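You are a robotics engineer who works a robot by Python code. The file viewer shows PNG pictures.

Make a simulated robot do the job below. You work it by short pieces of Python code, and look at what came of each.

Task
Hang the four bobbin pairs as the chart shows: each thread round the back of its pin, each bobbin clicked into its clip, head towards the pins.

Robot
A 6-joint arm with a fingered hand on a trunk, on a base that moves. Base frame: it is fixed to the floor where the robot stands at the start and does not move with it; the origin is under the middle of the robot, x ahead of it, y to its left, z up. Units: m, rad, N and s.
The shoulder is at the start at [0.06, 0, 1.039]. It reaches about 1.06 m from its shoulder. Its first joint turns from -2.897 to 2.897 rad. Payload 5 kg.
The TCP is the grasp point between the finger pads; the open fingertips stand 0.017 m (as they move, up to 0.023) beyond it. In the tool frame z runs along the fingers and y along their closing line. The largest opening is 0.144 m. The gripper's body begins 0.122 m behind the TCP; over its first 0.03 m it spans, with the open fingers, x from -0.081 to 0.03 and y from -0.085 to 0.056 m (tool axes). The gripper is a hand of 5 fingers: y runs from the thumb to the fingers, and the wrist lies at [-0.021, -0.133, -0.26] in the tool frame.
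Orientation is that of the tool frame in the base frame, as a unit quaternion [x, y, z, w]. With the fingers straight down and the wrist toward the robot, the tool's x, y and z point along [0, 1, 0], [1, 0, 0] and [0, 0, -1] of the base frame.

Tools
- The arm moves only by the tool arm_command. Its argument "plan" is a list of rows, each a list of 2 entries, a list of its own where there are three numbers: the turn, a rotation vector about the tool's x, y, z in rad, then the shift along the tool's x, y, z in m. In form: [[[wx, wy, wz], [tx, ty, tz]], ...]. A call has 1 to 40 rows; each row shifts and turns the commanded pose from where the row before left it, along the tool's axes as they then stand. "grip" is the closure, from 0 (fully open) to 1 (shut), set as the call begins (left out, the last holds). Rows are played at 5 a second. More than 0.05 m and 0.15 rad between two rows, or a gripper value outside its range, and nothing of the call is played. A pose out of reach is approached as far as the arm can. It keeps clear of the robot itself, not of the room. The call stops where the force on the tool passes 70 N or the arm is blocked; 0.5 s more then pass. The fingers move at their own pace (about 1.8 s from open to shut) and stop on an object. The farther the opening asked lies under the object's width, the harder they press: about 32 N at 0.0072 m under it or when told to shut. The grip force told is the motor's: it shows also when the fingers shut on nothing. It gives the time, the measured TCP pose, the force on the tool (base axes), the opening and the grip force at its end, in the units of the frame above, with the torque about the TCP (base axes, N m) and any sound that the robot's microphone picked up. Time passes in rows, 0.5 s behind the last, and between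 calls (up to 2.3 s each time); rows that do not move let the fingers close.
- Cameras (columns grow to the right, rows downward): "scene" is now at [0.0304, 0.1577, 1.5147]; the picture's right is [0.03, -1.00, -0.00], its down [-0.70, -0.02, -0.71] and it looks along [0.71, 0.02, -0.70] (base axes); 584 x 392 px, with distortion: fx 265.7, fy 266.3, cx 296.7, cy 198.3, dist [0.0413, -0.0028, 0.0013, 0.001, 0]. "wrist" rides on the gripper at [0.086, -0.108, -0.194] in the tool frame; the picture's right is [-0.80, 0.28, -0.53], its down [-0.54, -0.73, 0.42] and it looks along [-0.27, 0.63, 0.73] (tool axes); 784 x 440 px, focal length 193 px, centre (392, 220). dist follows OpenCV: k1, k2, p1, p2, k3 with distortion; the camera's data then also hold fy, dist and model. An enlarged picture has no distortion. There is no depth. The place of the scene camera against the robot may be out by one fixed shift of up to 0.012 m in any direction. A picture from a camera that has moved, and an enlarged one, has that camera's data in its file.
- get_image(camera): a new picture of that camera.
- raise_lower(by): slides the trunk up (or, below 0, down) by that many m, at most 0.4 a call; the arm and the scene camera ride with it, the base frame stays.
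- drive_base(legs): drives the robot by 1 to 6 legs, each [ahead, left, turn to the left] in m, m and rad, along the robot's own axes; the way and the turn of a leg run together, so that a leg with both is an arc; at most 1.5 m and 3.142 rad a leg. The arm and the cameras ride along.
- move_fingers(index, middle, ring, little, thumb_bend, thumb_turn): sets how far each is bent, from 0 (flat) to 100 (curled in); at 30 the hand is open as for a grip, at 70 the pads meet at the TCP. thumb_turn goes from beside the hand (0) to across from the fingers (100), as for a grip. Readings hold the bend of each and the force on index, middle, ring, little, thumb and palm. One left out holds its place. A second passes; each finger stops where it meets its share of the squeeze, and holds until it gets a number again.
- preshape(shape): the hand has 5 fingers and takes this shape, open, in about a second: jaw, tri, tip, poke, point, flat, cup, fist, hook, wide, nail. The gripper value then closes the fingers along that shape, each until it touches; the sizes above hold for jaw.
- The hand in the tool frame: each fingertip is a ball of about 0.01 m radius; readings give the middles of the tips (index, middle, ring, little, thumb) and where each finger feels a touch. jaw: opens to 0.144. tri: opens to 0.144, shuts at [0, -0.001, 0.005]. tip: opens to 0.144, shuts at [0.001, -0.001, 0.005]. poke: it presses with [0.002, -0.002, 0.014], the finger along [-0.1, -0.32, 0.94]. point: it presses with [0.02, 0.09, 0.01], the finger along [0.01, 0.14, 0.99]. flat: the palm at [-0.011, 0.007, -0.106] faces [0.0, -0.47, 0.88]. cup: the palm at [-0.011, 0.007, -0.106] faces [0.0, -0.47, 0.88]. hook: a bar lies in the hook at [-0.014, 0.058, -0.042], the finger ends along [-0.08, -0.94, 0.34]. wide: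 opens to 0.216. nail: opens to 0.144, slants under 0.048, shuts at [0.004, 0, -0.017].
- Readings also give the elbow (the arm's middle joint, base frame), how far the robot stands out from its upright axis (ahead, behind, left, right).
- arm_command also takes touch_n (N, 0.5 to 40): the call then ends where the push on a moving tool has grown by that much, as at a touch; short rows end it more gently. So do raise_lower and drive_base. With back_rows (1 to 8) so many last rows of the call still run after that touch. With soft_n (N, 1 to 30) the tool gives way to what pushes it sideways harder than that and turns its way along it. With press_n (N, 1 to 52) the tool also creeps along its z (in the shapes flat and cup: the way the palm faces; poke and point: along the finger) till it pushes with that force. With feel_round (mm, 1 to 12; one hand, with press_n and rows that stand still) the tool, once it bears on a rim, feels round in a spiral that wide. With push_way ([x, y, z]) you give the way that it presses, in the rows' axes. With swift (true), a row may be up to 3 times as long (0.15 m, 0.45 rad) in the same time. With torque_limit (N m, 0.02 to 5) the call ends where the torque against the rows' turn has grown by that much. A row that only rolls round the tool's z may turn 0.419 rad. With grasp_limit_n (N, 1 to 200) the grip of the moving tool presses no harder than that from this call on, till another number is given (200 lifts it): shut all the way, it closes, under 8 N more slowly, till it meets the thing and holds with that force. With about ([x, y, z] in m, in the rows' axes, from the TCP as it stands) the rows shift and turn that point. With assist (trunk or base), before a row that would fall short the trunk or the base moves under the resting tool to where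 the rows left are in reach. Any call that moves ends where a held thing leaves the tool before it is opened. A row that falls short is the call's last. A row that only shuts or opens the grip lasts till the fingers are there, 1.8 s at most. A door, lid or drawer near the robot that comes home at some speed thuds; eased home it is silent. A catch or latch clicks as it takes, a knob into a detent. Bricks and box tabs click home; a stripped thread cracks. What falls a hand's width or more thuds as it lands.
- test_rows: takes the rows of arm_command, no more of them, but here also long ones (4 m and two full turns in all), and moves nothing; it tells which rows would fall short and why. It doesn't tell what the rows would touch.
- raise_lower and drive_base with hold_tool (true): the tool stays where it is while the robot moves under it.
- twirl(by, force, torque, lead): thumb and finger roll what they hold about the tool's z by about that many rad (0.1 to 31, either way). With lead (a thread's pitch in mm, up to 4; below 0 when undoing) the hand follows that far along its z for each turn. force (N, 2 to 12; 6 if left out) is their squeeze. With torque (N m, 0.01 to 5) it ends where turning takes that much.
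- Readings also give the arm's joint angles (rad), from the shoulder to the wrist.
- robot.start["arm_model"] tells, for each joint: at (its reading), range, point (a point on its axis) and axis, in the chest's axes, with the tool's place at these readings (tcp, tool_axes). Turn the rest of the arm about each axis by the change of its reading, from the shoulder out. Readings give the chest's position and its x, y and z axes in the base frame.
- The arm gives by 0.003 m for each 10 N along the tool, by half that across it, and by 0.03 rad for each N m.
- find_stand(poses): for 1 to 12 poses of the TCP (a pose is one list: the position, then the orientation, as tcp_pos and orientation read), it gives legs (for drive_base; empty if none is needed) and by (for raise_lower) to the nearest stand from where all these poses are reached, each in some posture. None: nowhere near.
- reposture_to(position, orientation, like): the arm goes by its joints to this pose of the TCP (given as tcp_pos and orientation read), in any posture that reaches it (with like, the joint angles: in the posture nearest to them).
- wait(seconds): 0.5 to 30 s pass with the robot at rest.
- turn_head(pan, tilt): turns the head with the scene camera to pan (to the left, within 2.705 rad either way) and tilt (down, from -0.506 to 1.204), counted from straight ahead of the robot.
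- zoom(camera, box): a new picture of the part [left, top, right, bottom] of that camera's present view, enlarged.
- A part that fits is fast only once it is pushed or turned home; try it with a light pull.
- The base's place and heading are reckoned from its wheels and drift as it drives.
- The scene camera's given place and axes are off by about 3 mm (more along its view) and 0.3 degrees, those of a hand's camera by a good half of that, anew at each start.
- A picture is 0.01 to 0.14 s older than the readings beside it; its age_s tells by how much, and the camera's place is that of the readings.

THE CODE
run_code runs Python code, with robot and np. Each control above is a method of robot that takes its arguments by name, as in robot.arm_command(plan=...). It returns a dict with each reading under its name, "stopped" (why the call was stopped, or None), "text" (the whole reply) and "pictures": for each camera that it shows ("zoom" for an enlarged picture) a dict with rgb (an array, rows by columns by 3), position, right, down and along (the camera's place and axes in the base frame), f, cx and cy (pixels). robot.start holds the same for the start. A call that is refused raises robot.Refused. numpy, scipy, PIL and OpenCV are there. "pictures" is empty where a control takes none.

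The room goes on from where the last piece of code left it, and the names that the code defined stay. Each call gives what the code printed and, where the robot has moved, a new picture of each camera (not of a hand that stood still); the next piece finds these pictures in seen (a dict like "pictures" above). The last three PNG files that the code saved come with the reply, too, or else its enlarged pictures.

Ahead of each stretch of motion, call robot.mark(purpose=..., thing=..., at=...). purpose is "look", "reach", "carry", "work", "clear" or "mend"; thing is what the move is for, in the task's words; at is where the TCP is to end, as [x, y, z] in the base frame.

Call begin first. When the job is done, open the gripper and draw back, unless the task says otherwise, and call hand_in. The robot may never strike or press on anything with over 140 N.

Request:
begin()

```text
The code runs in /workdir/runs/start0.
time_s: 0.0
tcp_pos: [0.3992, -0.3202, 1.0384]
orientation: [0.708, 0.706, -0.001, 0.001]
force: [-0.3, 0.6, -0.8]
ft_torque: [0.03, 0.01, 0.03]
grip_width: 0.1436
grasp_force: 0.0
shape: jaw
bend: [30.0, 30.0, 30.0, 30.0, 30.0, 97.0]
finger forces: [0.0, 0.1, 0.0, 0.0, 0.0, 0.0]
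fingertips: [[0.0087, 0.0812, 0.0048], [-0.0164, 0.082, 0.0059], [-0.0397, 0.0825, -0.0005], [-0.0607, 0.0799, -0.0262], [0.0, -0.0834, 0.0037]]
joint angles: [1.03, -0.119, 0.0, 2.021, 0.353, 1.154, -1.651]
elbow: [0.0615, 0.0011, 1.396]
trunk travel left (down, up): [-0.448, 0.142]
robot x, y, heading: [0.0047, -0.0019, -0.0]
stands out: [0.506, 0.319, 0.319, 0.409]
chest position: [0.0011, -0.001, 1.0386]
chest axes: [[1.0, 0.0, -0.0002], [0.0, 1.0, 0.0003], [0.0002, -0.0003, 1.0]]
head pan, tilt: [0.026, 0.78]
at 0 s; pictures: scene, wrist
```

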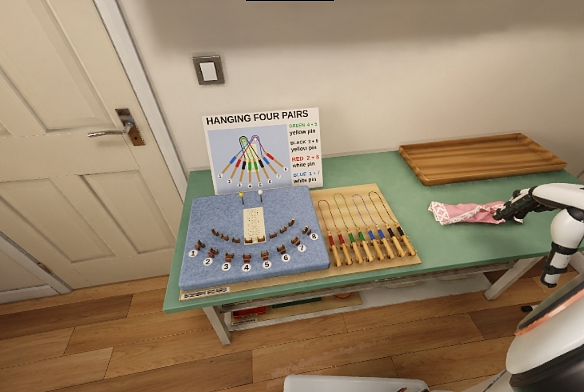

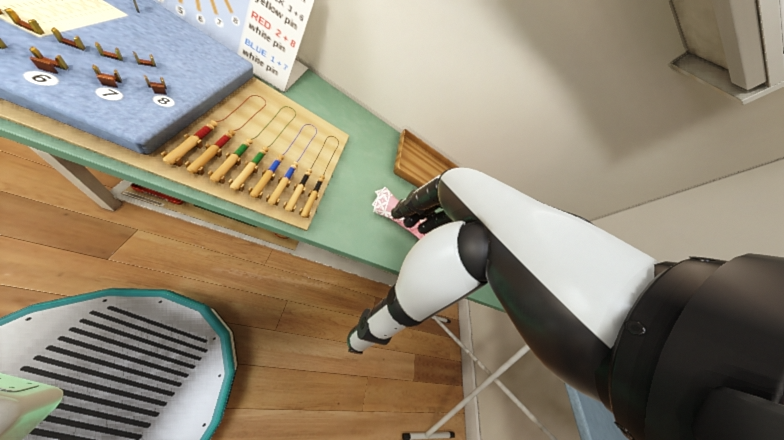

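```python
from PIL import Image
import cv2
print(robot.start.keys())
print(robot.start["arm_model"])
for k,v in robot.start["pictures"].items():
    print(k,{a:b for a,b in v.items() if a!='rgb'})
def Z(cam,box,name=None):
    r=robot.zoom(camera=cam,box=box)
    p=r['pictures']['zoom']
    if name: Image.fromarray(p['rgb']).save(name)
    return p
z1=Z('scene',[195,100,335,200],'z1.png')
z2=Z('scene',[175,180,335,300],'z2.png')
z3=Z('scene',[305,175,435,280],'z3.png')
print({a:b for a,b in z1.items() if a!='rgb'}, z1['rgb'].shape)
```

```text
dict_keys(['stopped', 'text', 'time_s', 'tcp_pos', 'orientation', 'force', 'ft_torque', 'grip_width', 'grasp_force', 'shape', 'bend', 'finger forces', 'fingertips', 'joint angles', 'elbow', 'trunk travel left (down, up)', 'robot x, y, heading', 'stands out', 'chest position', 'chest axes', 'head pan, tilt', 'pictures', 'arm_model'])
{'at': [1.03062, -0.11816, 0.0, 2.02057, 0.35203, 1.15401, -1.65126], 'range': [[-2.86234, 2.86234], [-1.46608, 2.05949], [0.0, 0.0], [0.03491, 2.56563], [-2.86234, 2.86234], [-2.86234, 2.86234], [-3.00197, 3.00197]], 'point': [[0.0598, 0.0003, -0.1714], [0.0598, 0.0004, 0.0003], [0.0533, 0.0111, 0.1056], [0.0583, 0.0029, 0.3561], [0.1287, -0.1145, 0.3505], [0.2643, -0.3407, 0.2598], [0.3064, -0.3409, 0.2038]], 'axis': [[0.0002, -0.0003, -1.0], [0.8576, 0.5143, 0.0], [0.0, 0.0, 0.0], [0.8576, 0.5143, 0.0], [0.4864, -0.811, -0.3251], [0.9903, -0.0709, 0.1197], [0.6016, -0.0017, -0.7988]], 'slides': [False, False, False, False, False, False, False], 'tcp': [0.3976, -0.3199, -0.0005], 'tool_axes': [[0.0015, 1.0, -0.001], [1.0, -0.0015, -0.0003], [-0.0003, -0.001, -1.0]]}
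scene {'position': array([0.0304, 0.1577, 1.5147]), 'right': array([ 2.700e-02, -9.996e-01, -3.000e-04]), 'down': array([-0.7029, -0.0188, -0.7111]), 'along': array([ 0.7108,  0.0195, -0.7031]), 'f': 265.7, 'cx': 296.7, 'cy': 198.3, 'fy': 266.3, 'dist': array([ 0.0413, -0.0028,  0.0013,  0.001 ,  0.    ]), 'model': 'radial', 'age_s': 0.029}
wrist {'position': array([ 0.2895, -0.2347,  1.2326]), 'right': array([ 0.2823, -0.7967,  0.5343]), 'down': array([-0.7267, -0.5412, -0.4232]), 'along': array([ 0.6264, -0.2688, -0.7317]), 'f': 193.1, 'cx': 392.0, 'cy': 220.0, 'age_s': 0.036}
{'position': array([0.0304, 0.1577, 1.5147]), 'right': array([ 2.700e-02, -9.996e-01, -3.000e-04]), 'down': array([-0.7029, -0.0188, -0.7111]), 'along': array([ 0.7108,  0.0195, -0.7031]), 'f': 1046.7, 'cx': 415.8, 'cy': 384.8, 'age_s': 0.029} (391, 584, 3)
at 0 s; pictures: z1.png, z2.png, z3.png
```

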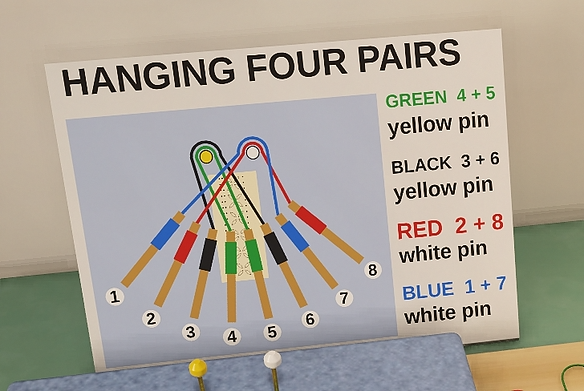

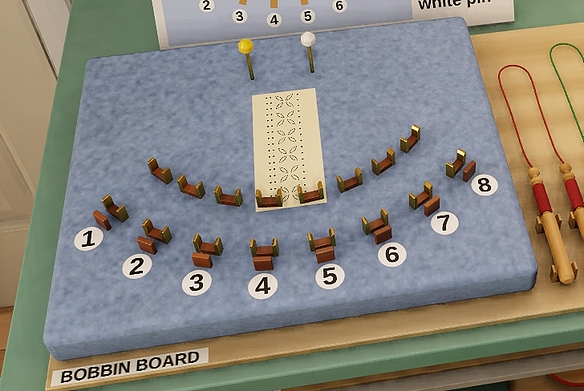

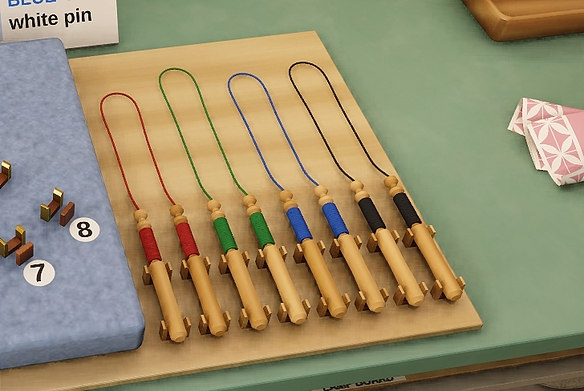

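```python
za=Z('scene',[215,125,295,195],'z1.png')
zb=Z('scene',[205,215,285,275],'z2.png')
zc=Z('scene',[322,215,422,275],'z3.png')
print(za['rgb'].shape,za['f'],zb['f'],zc['f'])
```

```text
(391, 584, 3) 1492.4 1743.1 1569.0
at 0 s; pictures: z1.png, z2.png, z3.png
```

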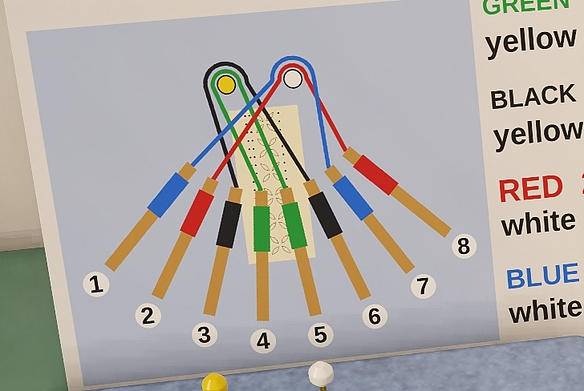

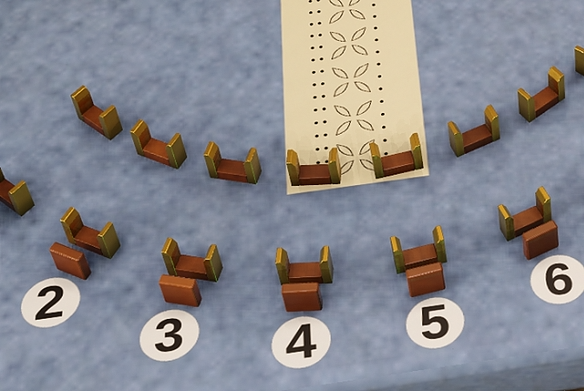

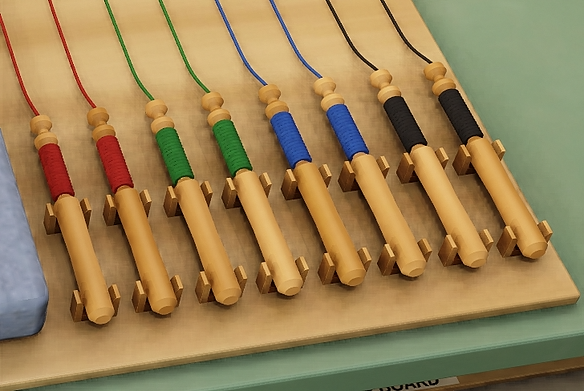

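```python
wa=Z('wrist',[150,85,350,230],'z1.png')
wb=Z('wrist',[0,0,200,120],'z2.png')
wc=Z('wrist',[150,110,280,200],'z3.png')
print(wa['rgb'].shape,wa['f'],wb['f'],wc['f'])
print(seen.keys() if 'seen' in globals() else None)
```

```text
(440, 784, 3) 585.9 707.9 943.9
dict_keys(['scene', 'wrist'])
at 0 s; pictures: z1.png, z2.png, z3.png
```

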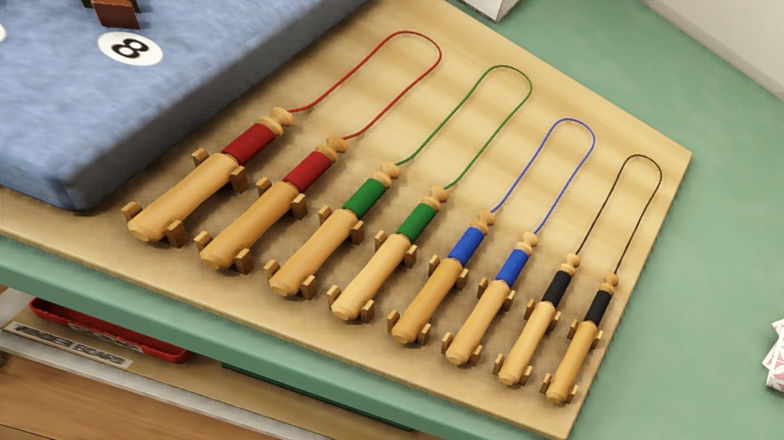

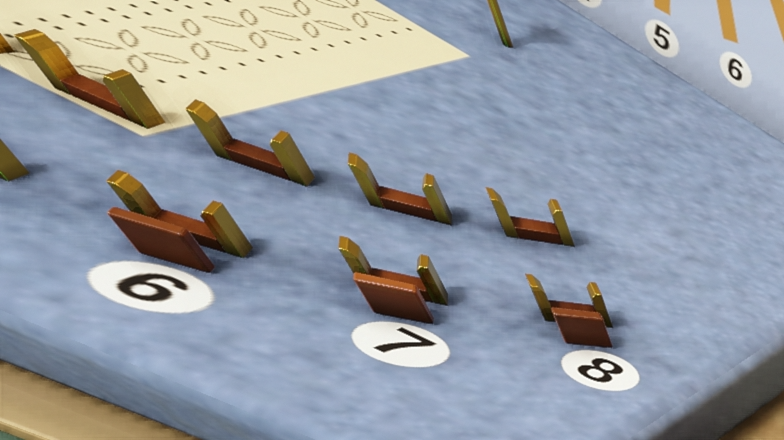

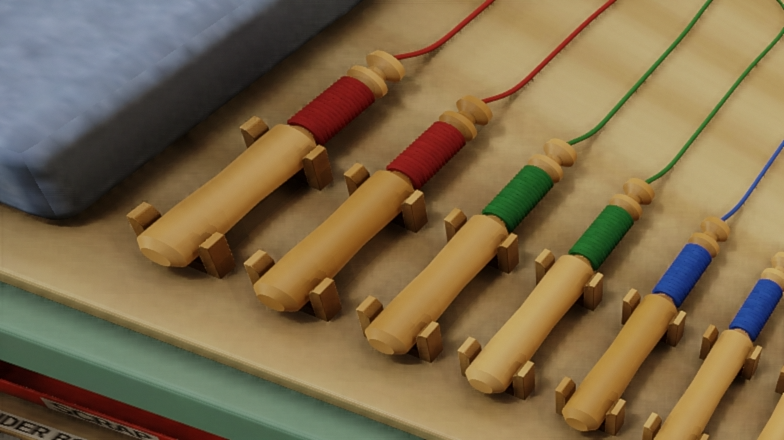

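```python
def ray(p,u,v):
    if 'dist' in p and p.get('dist') is not None:
        K=np.array([[p['f'],0,p['cx']],[0,p.get('fy',p['f']),p['cy']],[0,0,1]])
        x,y=cv2.undistortPoints(np.array([[[u,v]]],float),K,np.array(p['dist']))[0,0]
    else:
        x=(u-p['cx'])/p['f'];y=(v-p['cy'])/p['f']
    d=x*np.array(p['right'])+y*np.array(p['down'])+np.array(p['along'])
    return np.array(p['position']),d/np.linalg.norm(d)
def onz(p,u,v,z):
    o,d=ray(p,u,v);return o+d*(z-o[2])/d[2]
def tri(*obs):
    A=np.zeros((3,3));b=np.zeros(3);R=[]
    for p,u,v in obs:
        o,d=ray(p,u,v);M=np.eye(3)-np.outer(d,d);A+=M;b+=M@o;R.append((o,M))
    X=np.linalg.solve(A,b)
    return X,[round(float(np.linalg.norm(M@(X-o))),4) for o,M in R]
def proj(p,X):
    d=np.array(X)-p['position'];x=d@p['right'];y=d@p['down'];z=d@p['along']
    if p.get('dist') is not None:
        K=np.array([[p['f'],0,p['cx']],[0,p.get('fy',p['f']),p['cy']],[0,0,1]])
        return cv2.projectPoints(np.array([[x,y,z]]),np.zeros(3),np.zeros(3),K,np.array(p['dist']))[0][0,0]
    return np.array([p['cx']+p['f']*x/z,p['cy']+p['f']*y/z])
np.set_printoptions(precision=4,suppress=True,linewidth=160)
for n,a,b in [('L8',(z2,484,185),(wb,600,370)),('L7',(z2,444,222),(wb,401,344)),('L6',(z2,392,255),(wb,151,287)),
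 ('pinW base',(z2,312,72),(wb,508,46)),('paper far right',(z2,315,88),(wb,468,56)),('paper near right',(z2,327,205),(wb,145,135)),
 ('board far R',(z3,316,31),(wa,692,153)),('red1 head',(zc,40,122),(wc,386,66)),('red1 tail',(zc,101,319),(wc,152,255)),
 ('red2 head',(zc,97,114),(wc,475,110)),('red2 tail',(zc,166,309),(wc,267,303)),
 ('black2 head',(zc,435,70),(wa,611,279)),('black2 tail',(zc,537,250),(wa,557,399)),
 ('redloop',(z3,117,94),(wa,420,34)),('blackloop',(z3,301,63),(wa,647,156))]:
    print(n,*tri(a,b))
```

```text
L8 [0.5461 0.1184 0.8433] [0.0041, 0.0041]
L7 [0.5018 0.1562 0.8437] [0.0036, 0.0036]
L6 [0.4657 0.2023 0.844 ] [0.0041, 0.0041]
pinW base [0.6944 0.301  0.8435] [0.0052, 0.0052]
paper far right [0.6691 0.2947 0.8447] [0.0048, 0.0048]
paper near right [0.5209 0.2663 0.8437] [0.006, 0.006]
board far R [ 0.8498 -0.1405  0.804 ] [0.0045, 0.0045]
red1 head [0.5852 0.0669 0.8156] [0.0035, 0.0035]
red1 tail [0.4601 0.0438 0.8152] [0.0034, 0.0034]
red2 head [0.5919 0.0342 0.8152] [0.0034, 0.0034]
red2 tail [0.4659 0.0103 0.8157] [0.0029, 0.0029]
black2 head [ 0.6297 -0.1648  0.8153] [0.0036, 0.0036]
black2 tail [ 0.5098 -0.1906  0.8106] [0.0028, 0.0028]
redloop [0.7377 0.08   0.8139] [0.0042, 0.0042]
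blackloop [ 0.7926 -0.1131  0.8101] [0.0047, 0.0047]
at 0 s; pictures: none, as the robot has not moved
```

```python
zd=Z('scene',[215,170,295,222],'z1.png')
ze=Z('scene',[318,185,414,243],'z2.png')
zf=Z('scene',[480,180,584,295],'z3.png')
```

```text
at 0 s; pictures: z1.png, z2.png, z3.png
```

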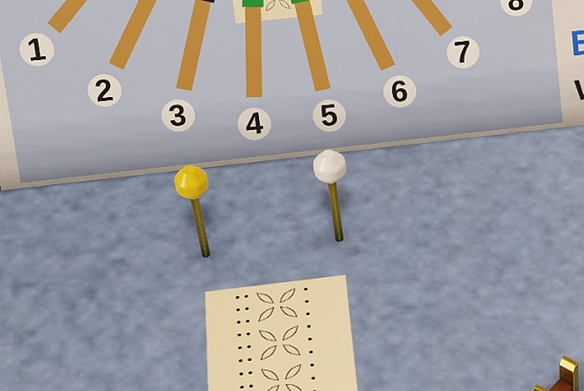

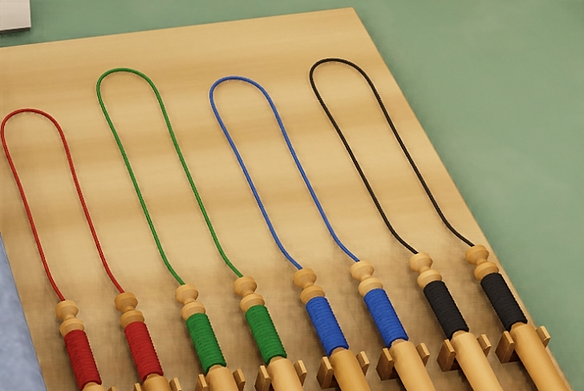

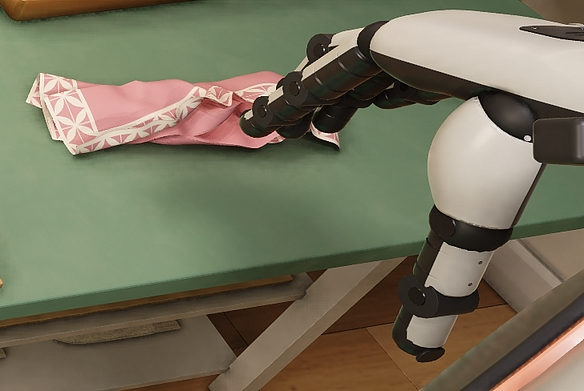

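```python
from scipy.spatial.transform import Rotation as Rot
from PIL import ImageDraw
st=robot.start
R0=Rot.from_quat(st['orientation']).as_matrix();P0=np.array(st['tcp_pos'])
tips=[P0+R0@np.array(t) for t in st['fingertips']]
def overlay(p,pts,name,r=None,scale=1,col=(255,0,0)):
    im=Image.fromarray(p['rgb']);im=im.resize((im.width*scale,im.height*scale),Image.LANCZOS);d=ImageDraw.Draw(im)
    for X in pts:
        u,v=(proj(p,X)+0.5)*scale-0.5
        rr=2 if r is None else r*p['f']/((np.array(X)-p['position'])@p['along'])*scale
        d.ellipse([u-rr,v-rr,u+rr,v+rr],outline=col)
    im.save(name)
overlay(zf,tips,'z1.png',0.01,2)
wd=Z('wrist',[320,170,520,370])
overlay(wd,tips,'z2.png',0.01,2)
```

```text
at 0 s; pictures: z1.png, z2.png
```

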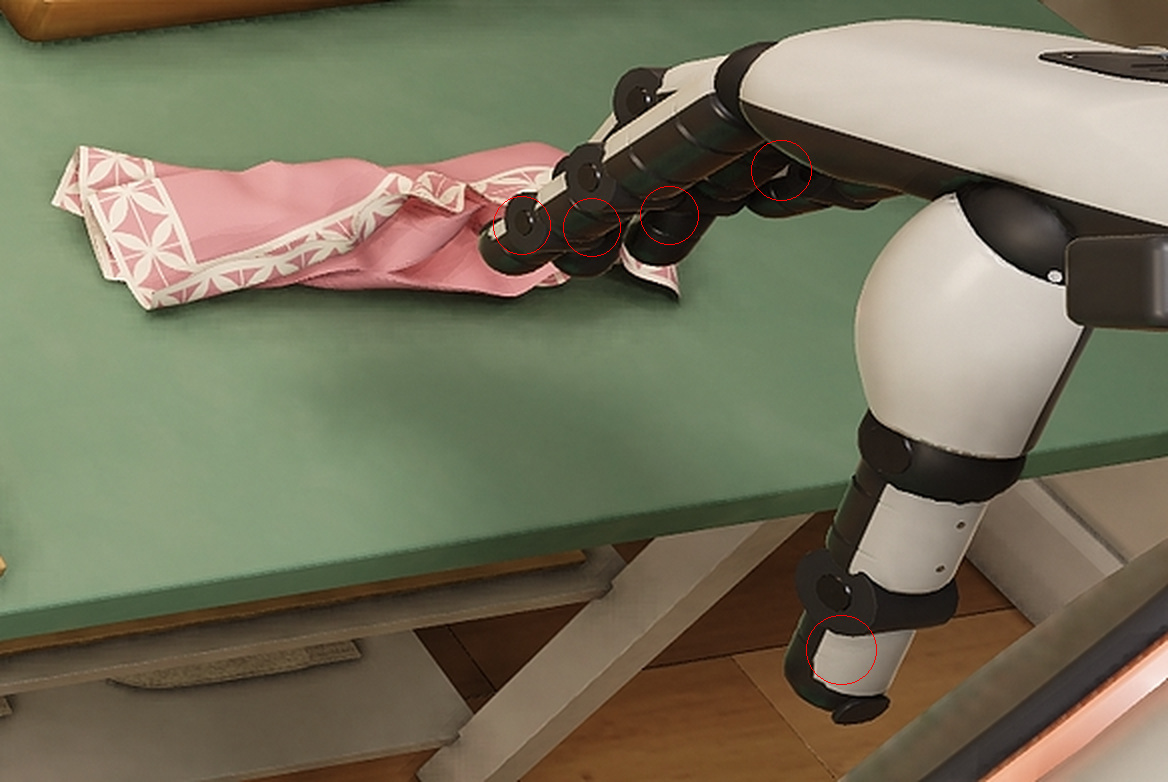

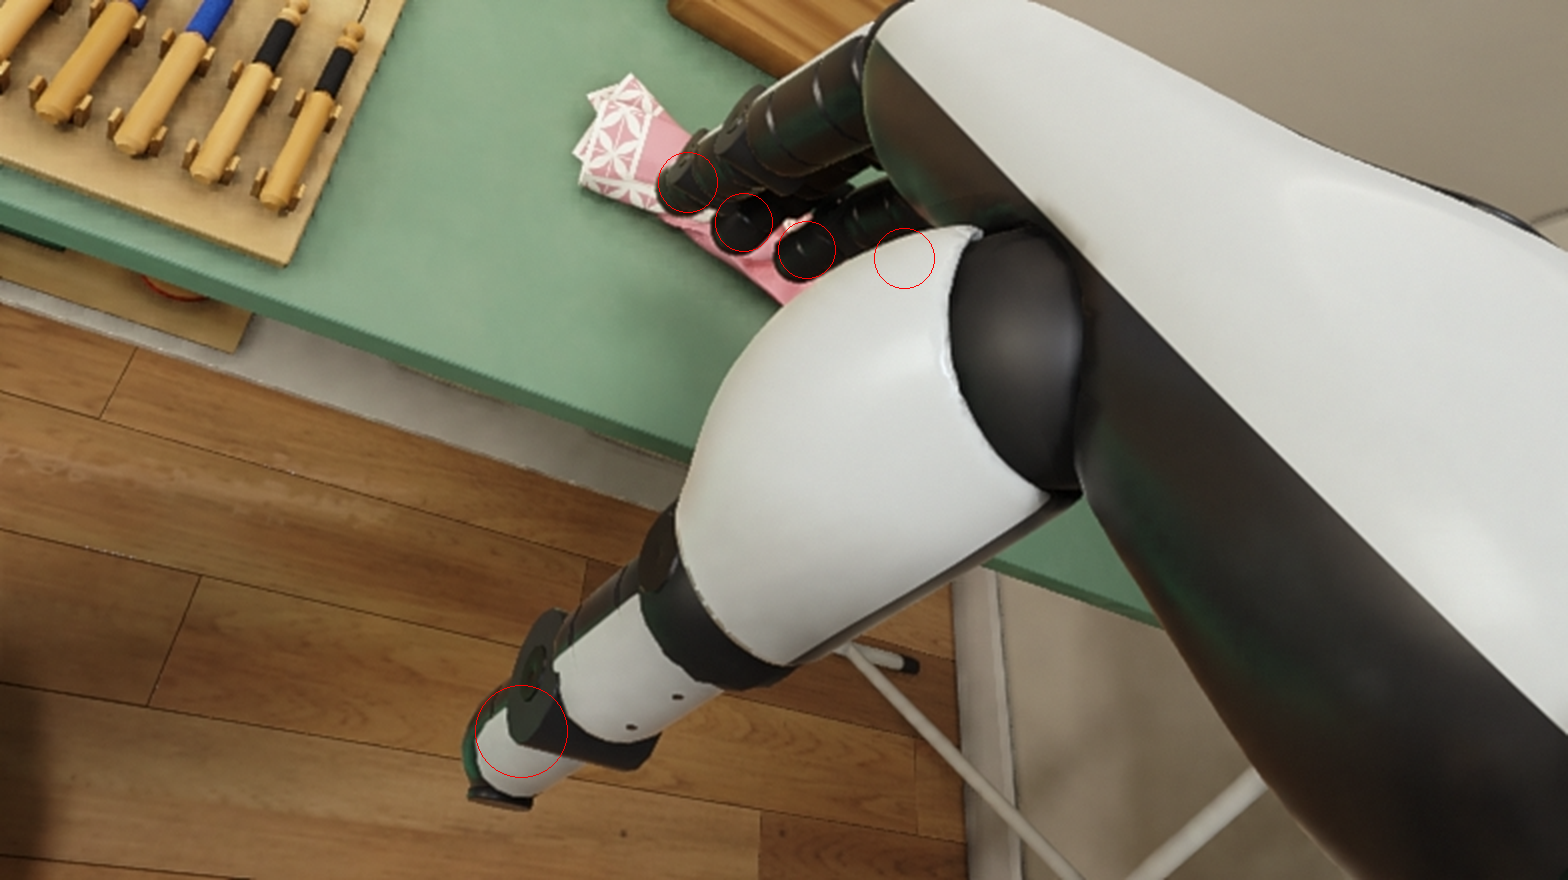

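```python
from scipy.optimize import least_squares
pairs=[('L8',(z2,484,185),(wb,600,370)),('L7',(z2,444,222),(wb,401,344)),('L6',(z2,392,255),(wb,151,287)),
 ('pinW base',(zd,339.5,240),(wb,508,46)),('paper far right',(zd,345,275),(wb,468,56)),('paper near right',(zb,429,175),(wb,145,135)),
 ('board far R',(ze,352,8),(wa,692,153)),('board near R',(zc,580,296),(wd,144,132)),('red1 head',(zc,40,122),(wc,386,66)),('red1 tail',(zc,101,319),(wc,152,255)),
 ('red2 head',(zc,97,114),(wc,475,110)),('red2 tail',(zc,166,309),(wc,267,303)),
 ('black2 head',(zc,435,70),(wa,611,279)),('black2 tail',(zc,537,250),(wa,557,399))]
tipobs=[(tips[0],zf,510/2,245/2),(tips[1],zf,584/2,248/2),(tips[2],zf,656/2,237/2)]
def sh(p,s,w=np.zeros(3)):
    q=dict(p);q['position']=p['position']+s;Rm=Rot.from_rotvec(w).as_matrix()
    for k in('right','down','along'):q[k]=Rm@p[k]
    return q
def res(x):
    r=[]
    for n,a,b in pairs:
        o1,d1=ray(sh(a[0],x[:3],x[3:6]),*a[1:]);o2,d2=ray(sh(b[0],x[6:9],x[9:12]),*b[1:]);nn=np.cross(d1,d2);nn/=np.linalg.norm(nn)
        r.append((o1-o2)@nn/0.0008)
    for X,p,u,v in tipobs:
        o,d=ray(sh(p,x[:3],x[3:6]),u,v);r+=list(np.cross(d,X-o)/0.0015)
    r+=list(x[:3]/0.007)+list(x[3:6]/0.004)+list(x[6:9]/0.0012)+list(x[9:12]/0.002)
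    return np.array(r)
s=least_squares(res,np.zeros(12));print(s.x,s.fun[:len(pairs)])
SS,SW=s.x[:3],s.x[3:6]
C=lambda p:sh(p,SS,SW)
for n,a,b in pairs: print(n,*tri((C(a[0]),*a[1:]),(sh(b[0],s.x[6:9],s.x[9:]),*b[1:])))
```

```text
[ 0.0025 -0.001   0.0074  0.0017 -0.0025 -0.0024  0.0007  0.0004  0.0001 -0.0006 -0.0002  0.0011] [-0.2058  0.9367 -0.4929 -1.0225 -0.1054 -1.194  -0.4999 -0.874   1.1522 -0.0378  1.3755  0.9923  0.1398  0.133 ]
L8 [0.5481 0.117  0.8481] [0.0001, 0.0001]
L7 [0.5041 0.1548 0.8481] [0.0004, 0.0004]
L6 [0.4683 0.201  0.8479] [0.0002, 0.0002]
pinW base [0.6966 0.2996 0.8479] [0.0004, 0.0004]
paper far right [0.6719 0.294  0.8487] [0.0, 0.0]
paper near right [0.5247 0.2653 0.8483] [0.0005, 0.0005]
board far R [ 0.8522 -0.1406  0.8082] [0.0002, 0.0002]
board near R [ 0.4903 -0.2117  0.8067] [0.0003, 0.0003]
red1 head [0.5866 0.0654 0.821 ] [0.0005, 0.0005]
red1 tail [0.4618 0.0421 0.8208] [0.0, 0.0]
red2 head [0.593  0.0328 0.821 ] [0.0006, 0.0006]
red2 tail [0.4673 0.0087 0.8218] [0.0004, 0.0004]
black2 head [ 0.6285 -0.1651  0.8235] [0.0001, 0.0001]
black2 tail [ 0.5085 -0.1905  0.8205] [0.0001, 0.0001]
at 0 s; pictures: none, as the robot has not moved
```

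```python
def tiles(cam,x0,y0,x1,y1,w,h):
    out=[]
    for y in np.linspace(y0,y1-h,int(np.ceil((y1-y0-h)/(h*0.8)))+1):
        for x in np.linspace(x0,x1-w,int(np.ceil((x1-x0-w)/(w*0.8)))+1):
            out.append(Z(cam,[int(x),int(y),int(x+w),int(y+h)]))
    return out
def ortho(ps,z,xr,yr,res=0.0005,ang=0.0,org=(0,0)):
    # picture up = +x(frame), picture left = +y(frame)
    xs=np.arange(xr[1],xr[0],-res);ys=np.arange(yr[1],yr[0],-res)
    U,V=np.meshgrid(xs,ys,indexing='ij')
    c,s_=np.cos(ang),np.sin(ang)
    X=np.stack([org[0]+c*U-s_*V,org[1]+s_*U+c*V,np.full_like(U,z)],-1)
    img=np.zeros(U.shape+(3,),np.uint8);best=np.full(U.shape,-1.0)
    for p in ps:
        d=X-p['position'];zz=d@p['along'];u=p['cx']+p['f']*(d@p['right'])/zz;v=p['cy']+p['f']*(d@p['down'])/zz
        H,W=p['rgb'].shape[:2];m=np.minimum(np.minimum(u,W-1-u),np.minimum(v,H-1-v));m[zz<0]=-5
        w=cv2.remap(p['rgb'],u.astype(np.float32),v.astype(np.float32),cv2.INTER_CUBIC)
        k=(m>best)&(m>0);img[k]=w[k];best[k]=m[k]
    return img
def grid(img,xr,yr,res,step=0.05,name='z1.png'):
    im=Image.fromarray(img);d=ImageDraw.Draw(im)
    for x in np.arange(np.ceil(xr[0]/step)*step,xr[1],step):
        r=(xr[1]-x)/res;d.line([0,r,12,r],fill=(255,0,0));d.text((14,r-5),'%.3f'%x,fill=(255,0,0))
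        for y in np.arange(np.ceil(yr[0]/step)*step,yr[1],step):
            c=(yr[1]-y)/res;d.line([c-3,r,c+3,r],fill=(255,0,0));d.line([c,r-3,c,r+3],fill=(255,0,0))
    for y in np.arange(np.ceil(yr[0]/step)*step,yr[1],step):
        c=(yr[1]-y)/res;d.text((c-12,2),'%.3f'%y,fill=(255,0,0))
    im.save(name);return im
T0=tiles('scene',170,175,430,305,96,64);print(len(T0))
T0c=[C(p) for p in T0]
xr=(0.33,0.83);yr=(0.04,0.56)
grid(ortho(T0c,0.848,xr,yr,0.0004),xr,yr,0.0004,name='z1.png')
xr=(0.42,0.87);yr=(-0.23,0.12)
grid(ortho(T0c,0.821,xr,yr,0.0004),xr,yr,0.0004,name='z2.png')
```

```text
12
at 0 s; pictures: z1.png, z2.png
```

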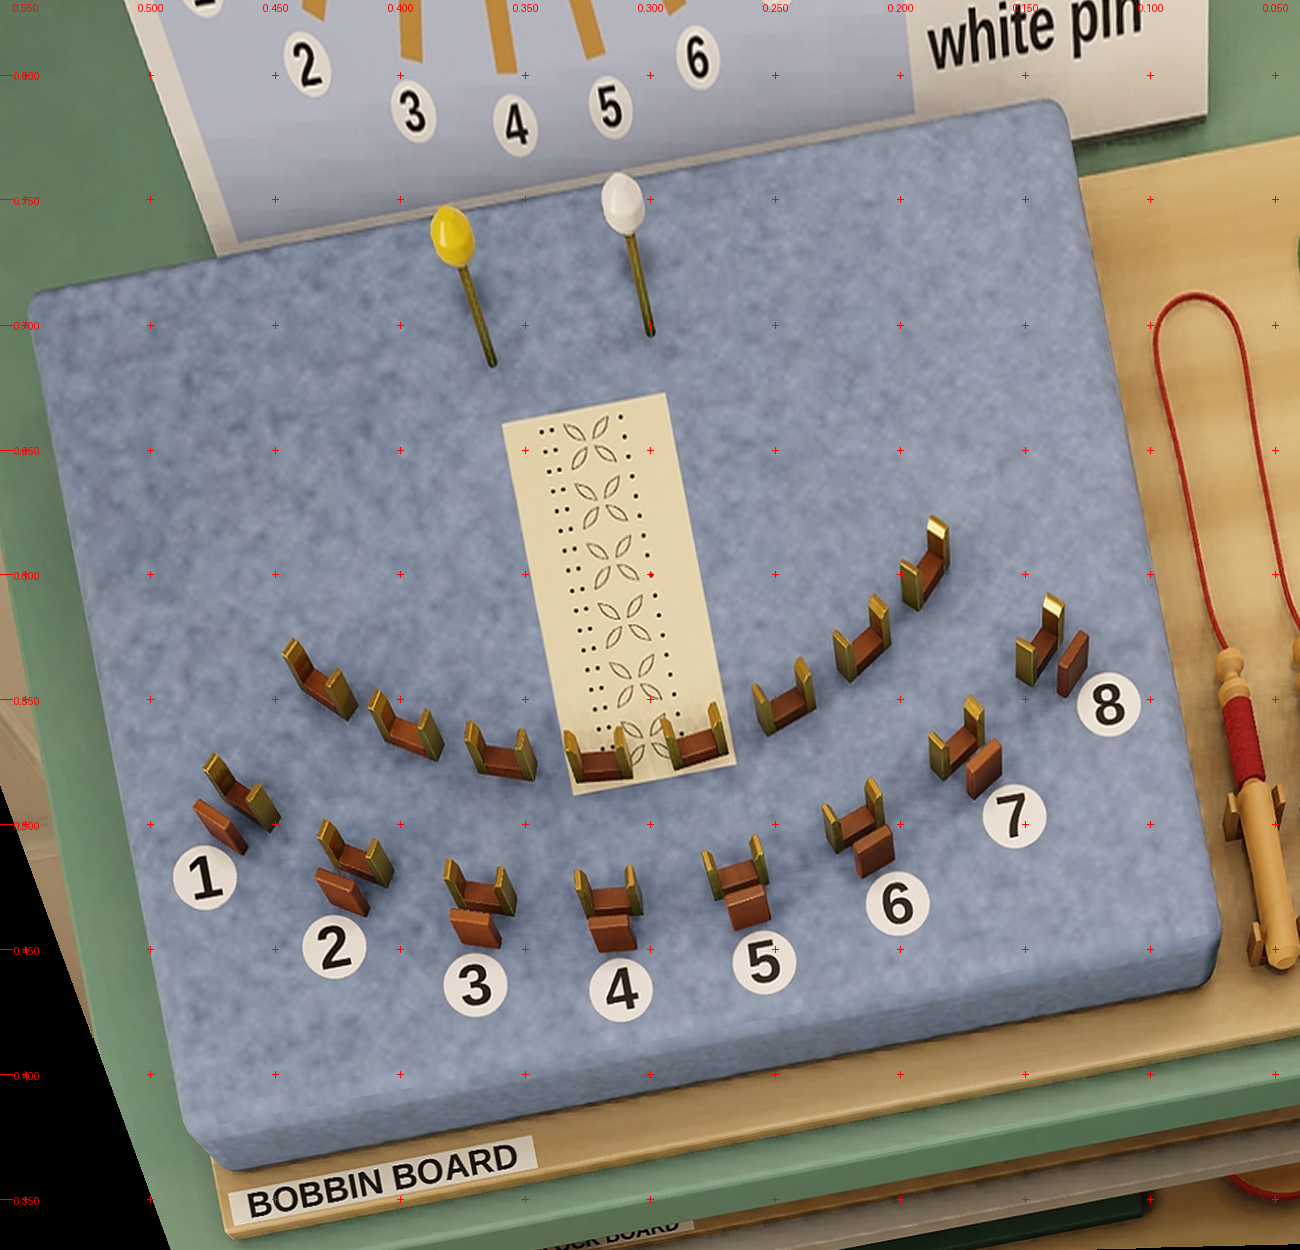

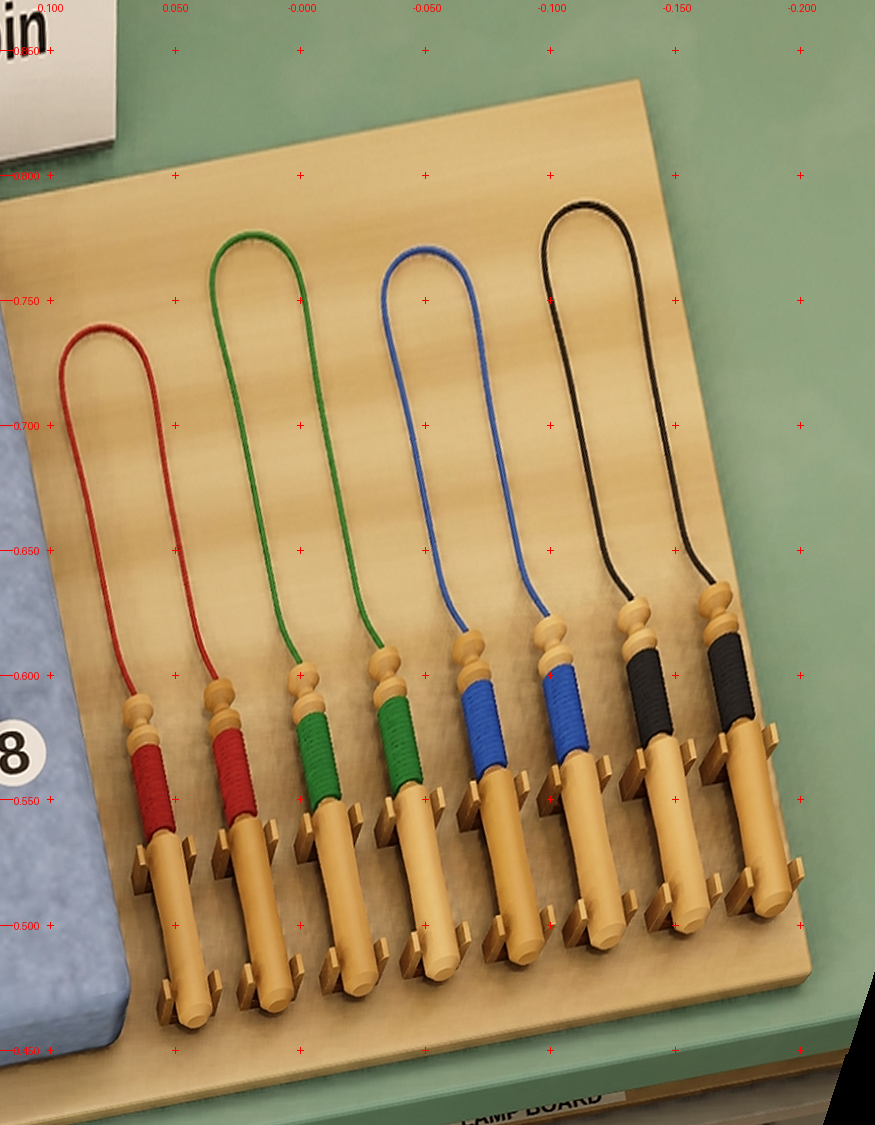

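```python
we=Z('wrist',[110,0,330,110],'z1.png')
zg=Z('scene',[255,100,345,200],'z2.png')
zh=Z('scene',[255,212,325,262],'z3.png')
```

```text
at 0 s; pictures: z1.png, z2.png, z3.png
```

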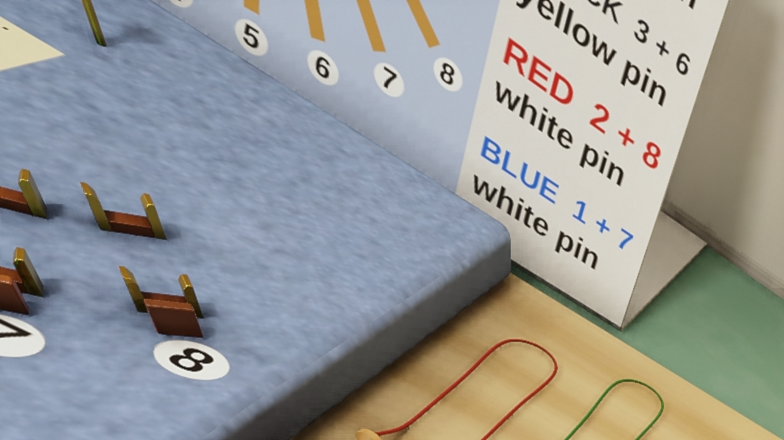

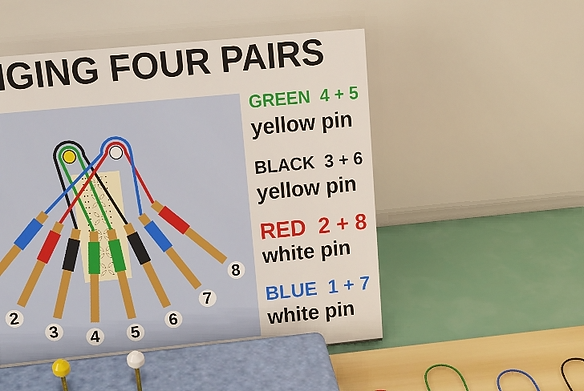

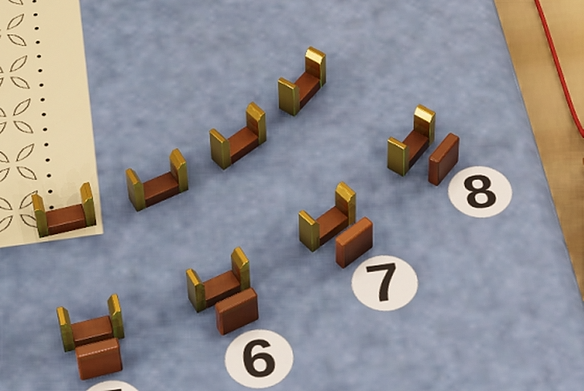

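```python
WS=lambda p:sh(p,s.x[6:9],s.x[9:])
cp=[]
for n,a,b in [('chart BR',(zg,382,338),(we,622,328)),('c8',(zg,236,270),(we,447,74)),('c5',(zg,135,332),(we,250,37)),('c7',(zg,206,298),(we,389,80)),('6 of 3+6',(zg,357,158),(we,682,64))]:
    X,e=tri((C(a[0]),*a[1:]),(WS(b[0]),*b[1:]));print(n,X,e);cp.append(X)
cp=np.array(cp);cc=cp.mean(0);nn=np.linalg.svd(cp-cc)[2][-1];print('normal',nn)
def onplane(p,u,v,c,n):
    o,d=ray(p,u,v);return o+d*((c-o)@n)/(d@n)
print('top right',onplane(C(zg),364,29,cc,nn),'top left',onplane(C(z1),45,64,cc,nn))
for nm,b,h in[('Y',(205.5,255),(191,182)),('W',(339.5,240),(329.5,166))]:
    B=onz(C(zd),*b,0.848);o,d=ray(C(zd),*h);t=((B-o)[:2]@d[:2])/(d[:2]@d[:2]);print(nm,B,o+d*t, 'head dia',34/zd['f']*t*(d@zd['along']))
# thread lengths
img=ortho(T0c,0.809,(0.55,0.85),(-0.2,0.12),0.0004);grid(img,(0.55,0.85),(-0.2,0.12),0.0004,name='z1.png')
AM=st['arm_model']
def fk(q,chest=np.array(st['chest position'])):
    Rr=np.eye(3);t=np.zeros(3);pts=[]
    for i in range(7):
        a=np.array(AM['axis'][i]);p=np.array(AM['point'][i])
        pts.append(Rr@p+t+chest)
        if np.linalg.norm(a)<0.5: continue
        Ri=Rot.from_rotvec(a/np.linalg.norm(a)*(q[i]-AM['at'][i])).as_matrix()
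        t=Rr@(p-Ri@p)+t;Rr=Rr@Ri
    return Rr@np.array(AM['tcp'])+t+chest,Rr@np.array(AM['tool_axes']).T,np.array(pts)
print(fk(st['joint angles']))
```

```text
chart BR [0.8354 0.0722 0.8027] [0.0004, 0.0004]
c8 [0.847  0.2206 0.8788] [0.0, 0.0]
c5 [0.8027 0.3195 0.8343] [0.0001, 0.0001]
c7 [0.8315 0.2502 0.8555] [0.0002, 0.0002]
6 of 3+6 [0.9201 0.1035 0.9617] [0.0002, 0.0002]
normal [-0.8552 -0.1742  0.4882]
top right [0.98   0.1003 1.0658] top left [0.8975 0.5124 1.0684]
Y [0.6843 0.3632 0.848 ] [0.6843 0.363  0.8967] head dia 0.015855100508630808
W [0.6959 0.2995 0.848 ] [0.6959 0.2996 0.8974] head dia 0.01596871959367253
(array([ 0.399 , -0.3205,  1.0384]), array([[ 0.0014,  1.    ,  0.0007],
       [ 1.    , -0.0014, -0.0007],
       [-0.0007,  0.0007, -1.    ]]), array([[ 0.0609, -0.0007,  0.8672],
       [ 0.0609, -0.0006,  1.0389],
       [ 0.0543,  0.0102,  1.1442],
       [ 0.0592,  0.0022,  1.3947],
       [ 0.1297, -0.1152,  1.3892],
       [ 0.2655, -0.3414,  1.2986],
       [ 0.3076, -0.3415,  1.2426]]))
at 0 s; pictures: z1.png
```

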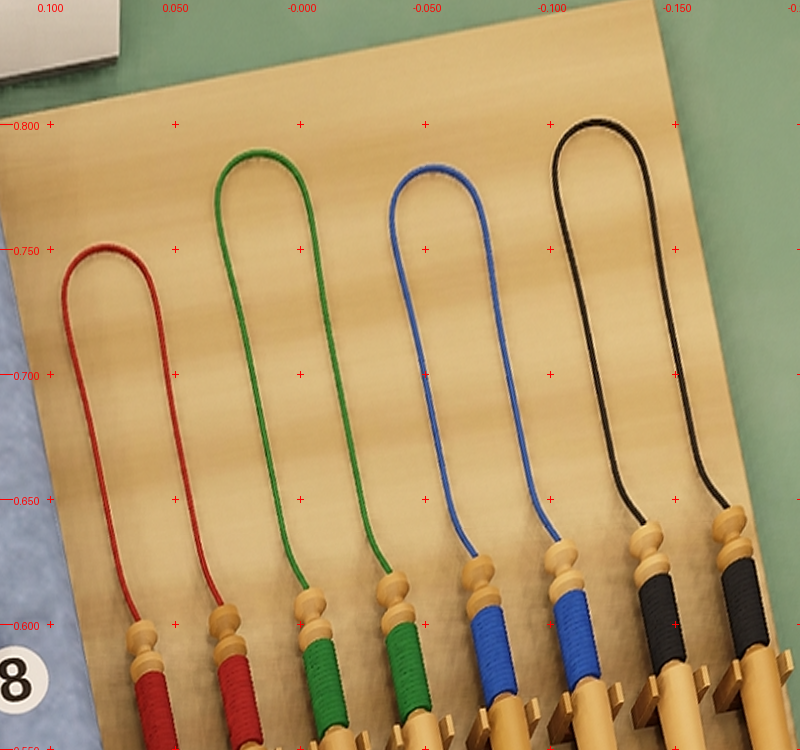

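```python
ANG=np.radians(10.6);ORG=np.array([0.690,0.3313])
def Bf(u,v,z): return np.array([ORG[0]+u*np.cos(ANG)-v*np.sin(ANG),ORG[1]+u*np.sin(ANG)+v*np.cos(ANG),z])
def toB(X):
    d=np.array(X[:2])-ORG;return np.array([d[0]*np.cos(ANG)+d[1]*np.sin(ANG),-d[0]*np.sin(ANG)+d[1]*np.cos(ANG),X[2]])
def Rt(yaw,opt=1):
    a=np.array([np.cos(yaw),np.sin(yaw),0]);z=np.array([0,0,-1.]);x=-a if opt==1 else a
    return np.stack([x,np.cross(z,x),z],1)
rng=np.array(AM['range']);idx=[0,1,3,4,5,6]
def ik(P,Rm,q0,chest=np.array(st['chest position'])):
    def f(x):
        q=np.zeros(7);q[idx]=x;p,r,_=fk(q,chest)
        return np.r_[p-P,0.3*Rot.from_matrix(r@Rm.T).as_rotvec(),1e-3*(x-np.array(q0)[idx])]
    o=least_squares(f,np.clip(np.array(q0)[idx],rng[idx,0]+1e-4,rng[idx,1]-1e-4),bounds=(rng[idx,0],rng[idx,1]))
    q=np.zeros(7);q[idx]=o.x;return q,np.linalg.norm(o.fun[:6])
def follow(way,q0,chest=np.array(st['chest position']),show=True):
    q=np.array(q0);P,Rm,_=fk(q,chest)
    for nm,P1,R1 in way:
        w=Rot.from_matrix(R1@Rm.T).as_rotvec();n=max(2,int(np.linalg.norm(P1-P)/0.04),int(np.linalg.norm(w)/0.15));em=0;dq=0
        for t in np.linspace(0,1,n+1)[1:]:
            q2,e=ik(P+(P1-P)*t,Rot.from_rotvec(w*t).as_matrix()@Rm,q,chest);em=max(em,e);dq=max(dq,abs(q2-q).max());q=q2
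        P,Rm=P1,R1
        if show: print('%-8s'%nm,q.round(2),'err %.4f dq %.2f'%(em,dq),'elbow',fk(q,chest)[2][3].round(2),'wr',fk(q,chest)[2][5].round(2))
    return q
cang=lambda k:np.radians((k-4.5)*13)
def clipP(k,r,z): return Bf(-r*np.cos(cang(k)),-r*np.sin(cang(k)),z)
for opt in(1,2):
    print('opt',opt)
    way=[('green',np.array([0.52,-0.015,0.83]),Rt(ANG,opt)),('black2',np.array([0.548,-0.182,0.83]),Rt(ANG,opt)),('c8',clipP(8,0.2,0.87),Rt(ANG+cang(8),opt)),('c5',clipP(5,0.2,0.87),Rt(ANG+cang(5),opt)),('pin',Bf(-0.04,0.03,0.93),Rt(ANG,opt)),('c1',clipP(1,0.2,0.87),Rt(ANG+cang(1),opt))]
    follow(way,st['joint angles'])
for X in [(0.591,0.066,0),(0.636,-0.166,0),(0.6843,0.3632,0),(0.6959,0.2995,0)]:print(toB(X))
```

```text
opt 1
green    [ 0.27  0.47  0.    1.84  0.19  1.45 -2.78] err 0.0000 dq 0.15 elbow [ 0.25 -0.05  1.34] wr [ 0.57 -0.14  1.09]
black2   [ 0.52  0.69  0.    1.48 -0.06  1.74 -2.99] err 0.0000 dq 0.11 elbow [ 0.28 -0.13  1.29] wr [ 0.59 -0.31  1.09]
c8       [-0.19  0.69  0.    1.35 -0.18  1.87 -3.  ] err 0.0236 dq 0.09 elbow [0.31 0.05 1.29] wr [0.69 0.12 1.13]
c5       [-0.3   0.39  0.    1.84  0.42  1.25 -2.35] err 0.0000 dq 0.19 elbow [0.23 0.05 1.35] wr [0.56 0.15 1.13]
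pin      [-0.35  0.73  0.    1.14  0.26  1.46 -2.05] err 0.0000 dq 0.21 elbow [0.31 0.09 1.28] wr [0.69 0.23 1.19]
c1       [-0.67  0.39  0.    1.84  0.45  0.38 -0.86] err 0.0000 dq 0.38 elbow [0.19 0.11 1.35] wr [0.47 0.32 1.13]
opt 2
green    [-0.27  0.26  0.    2.16 -1.12  1.14  1.9 ] err 0.0000 dq 0.76 elbow [0.18 0.03 1.37] wr [0.47 0.11 1.09]
black2   [ 0.12  0.29  0.    2.11 -1.2   0.91  1.74] err 0.0000 dq 0.10 elbow [ 0.2  -0.02  1.37] wr [ 0.5  -0.05  1.09]
c8       [-0.51  0.24  0.    2.06 -1.14  0.87  1.54] err 0.0000 dq 0.09 elbow [0.17 0.06 1.37] wr [0.46 0.22 1.13]
c5       [-0.81  0.46  0.    1.74 -1.04  1.6   1.85] err 0.0000 dq 0.20 elbow [0.19 0.14 1.34] wr [0.44 0.39 1.13]
pin      [-0.73  0.95  0.    0.77 -1.33  2.2   1.33] err 0.0000 dq 0.34 elbow [0.29 0.21 1.21] wr [0.6  0.48 1.19]
c1       [-0.83  1.18  0.    0.51 -1.39  2.86  1.69] err 0.0149 dq 0.28 elbow [0.29 0.25 1.14] wr [0.57 0.55 1.13]
[-0.1461 -0.2426  0.    ]
[-0.1446 -0.4789  0.    ]
[0.0003 0.0324 0.    ]
[-0.0001 -0.0323  0.    ]
at 0 s; pictures: none, as the robot has not moved
```

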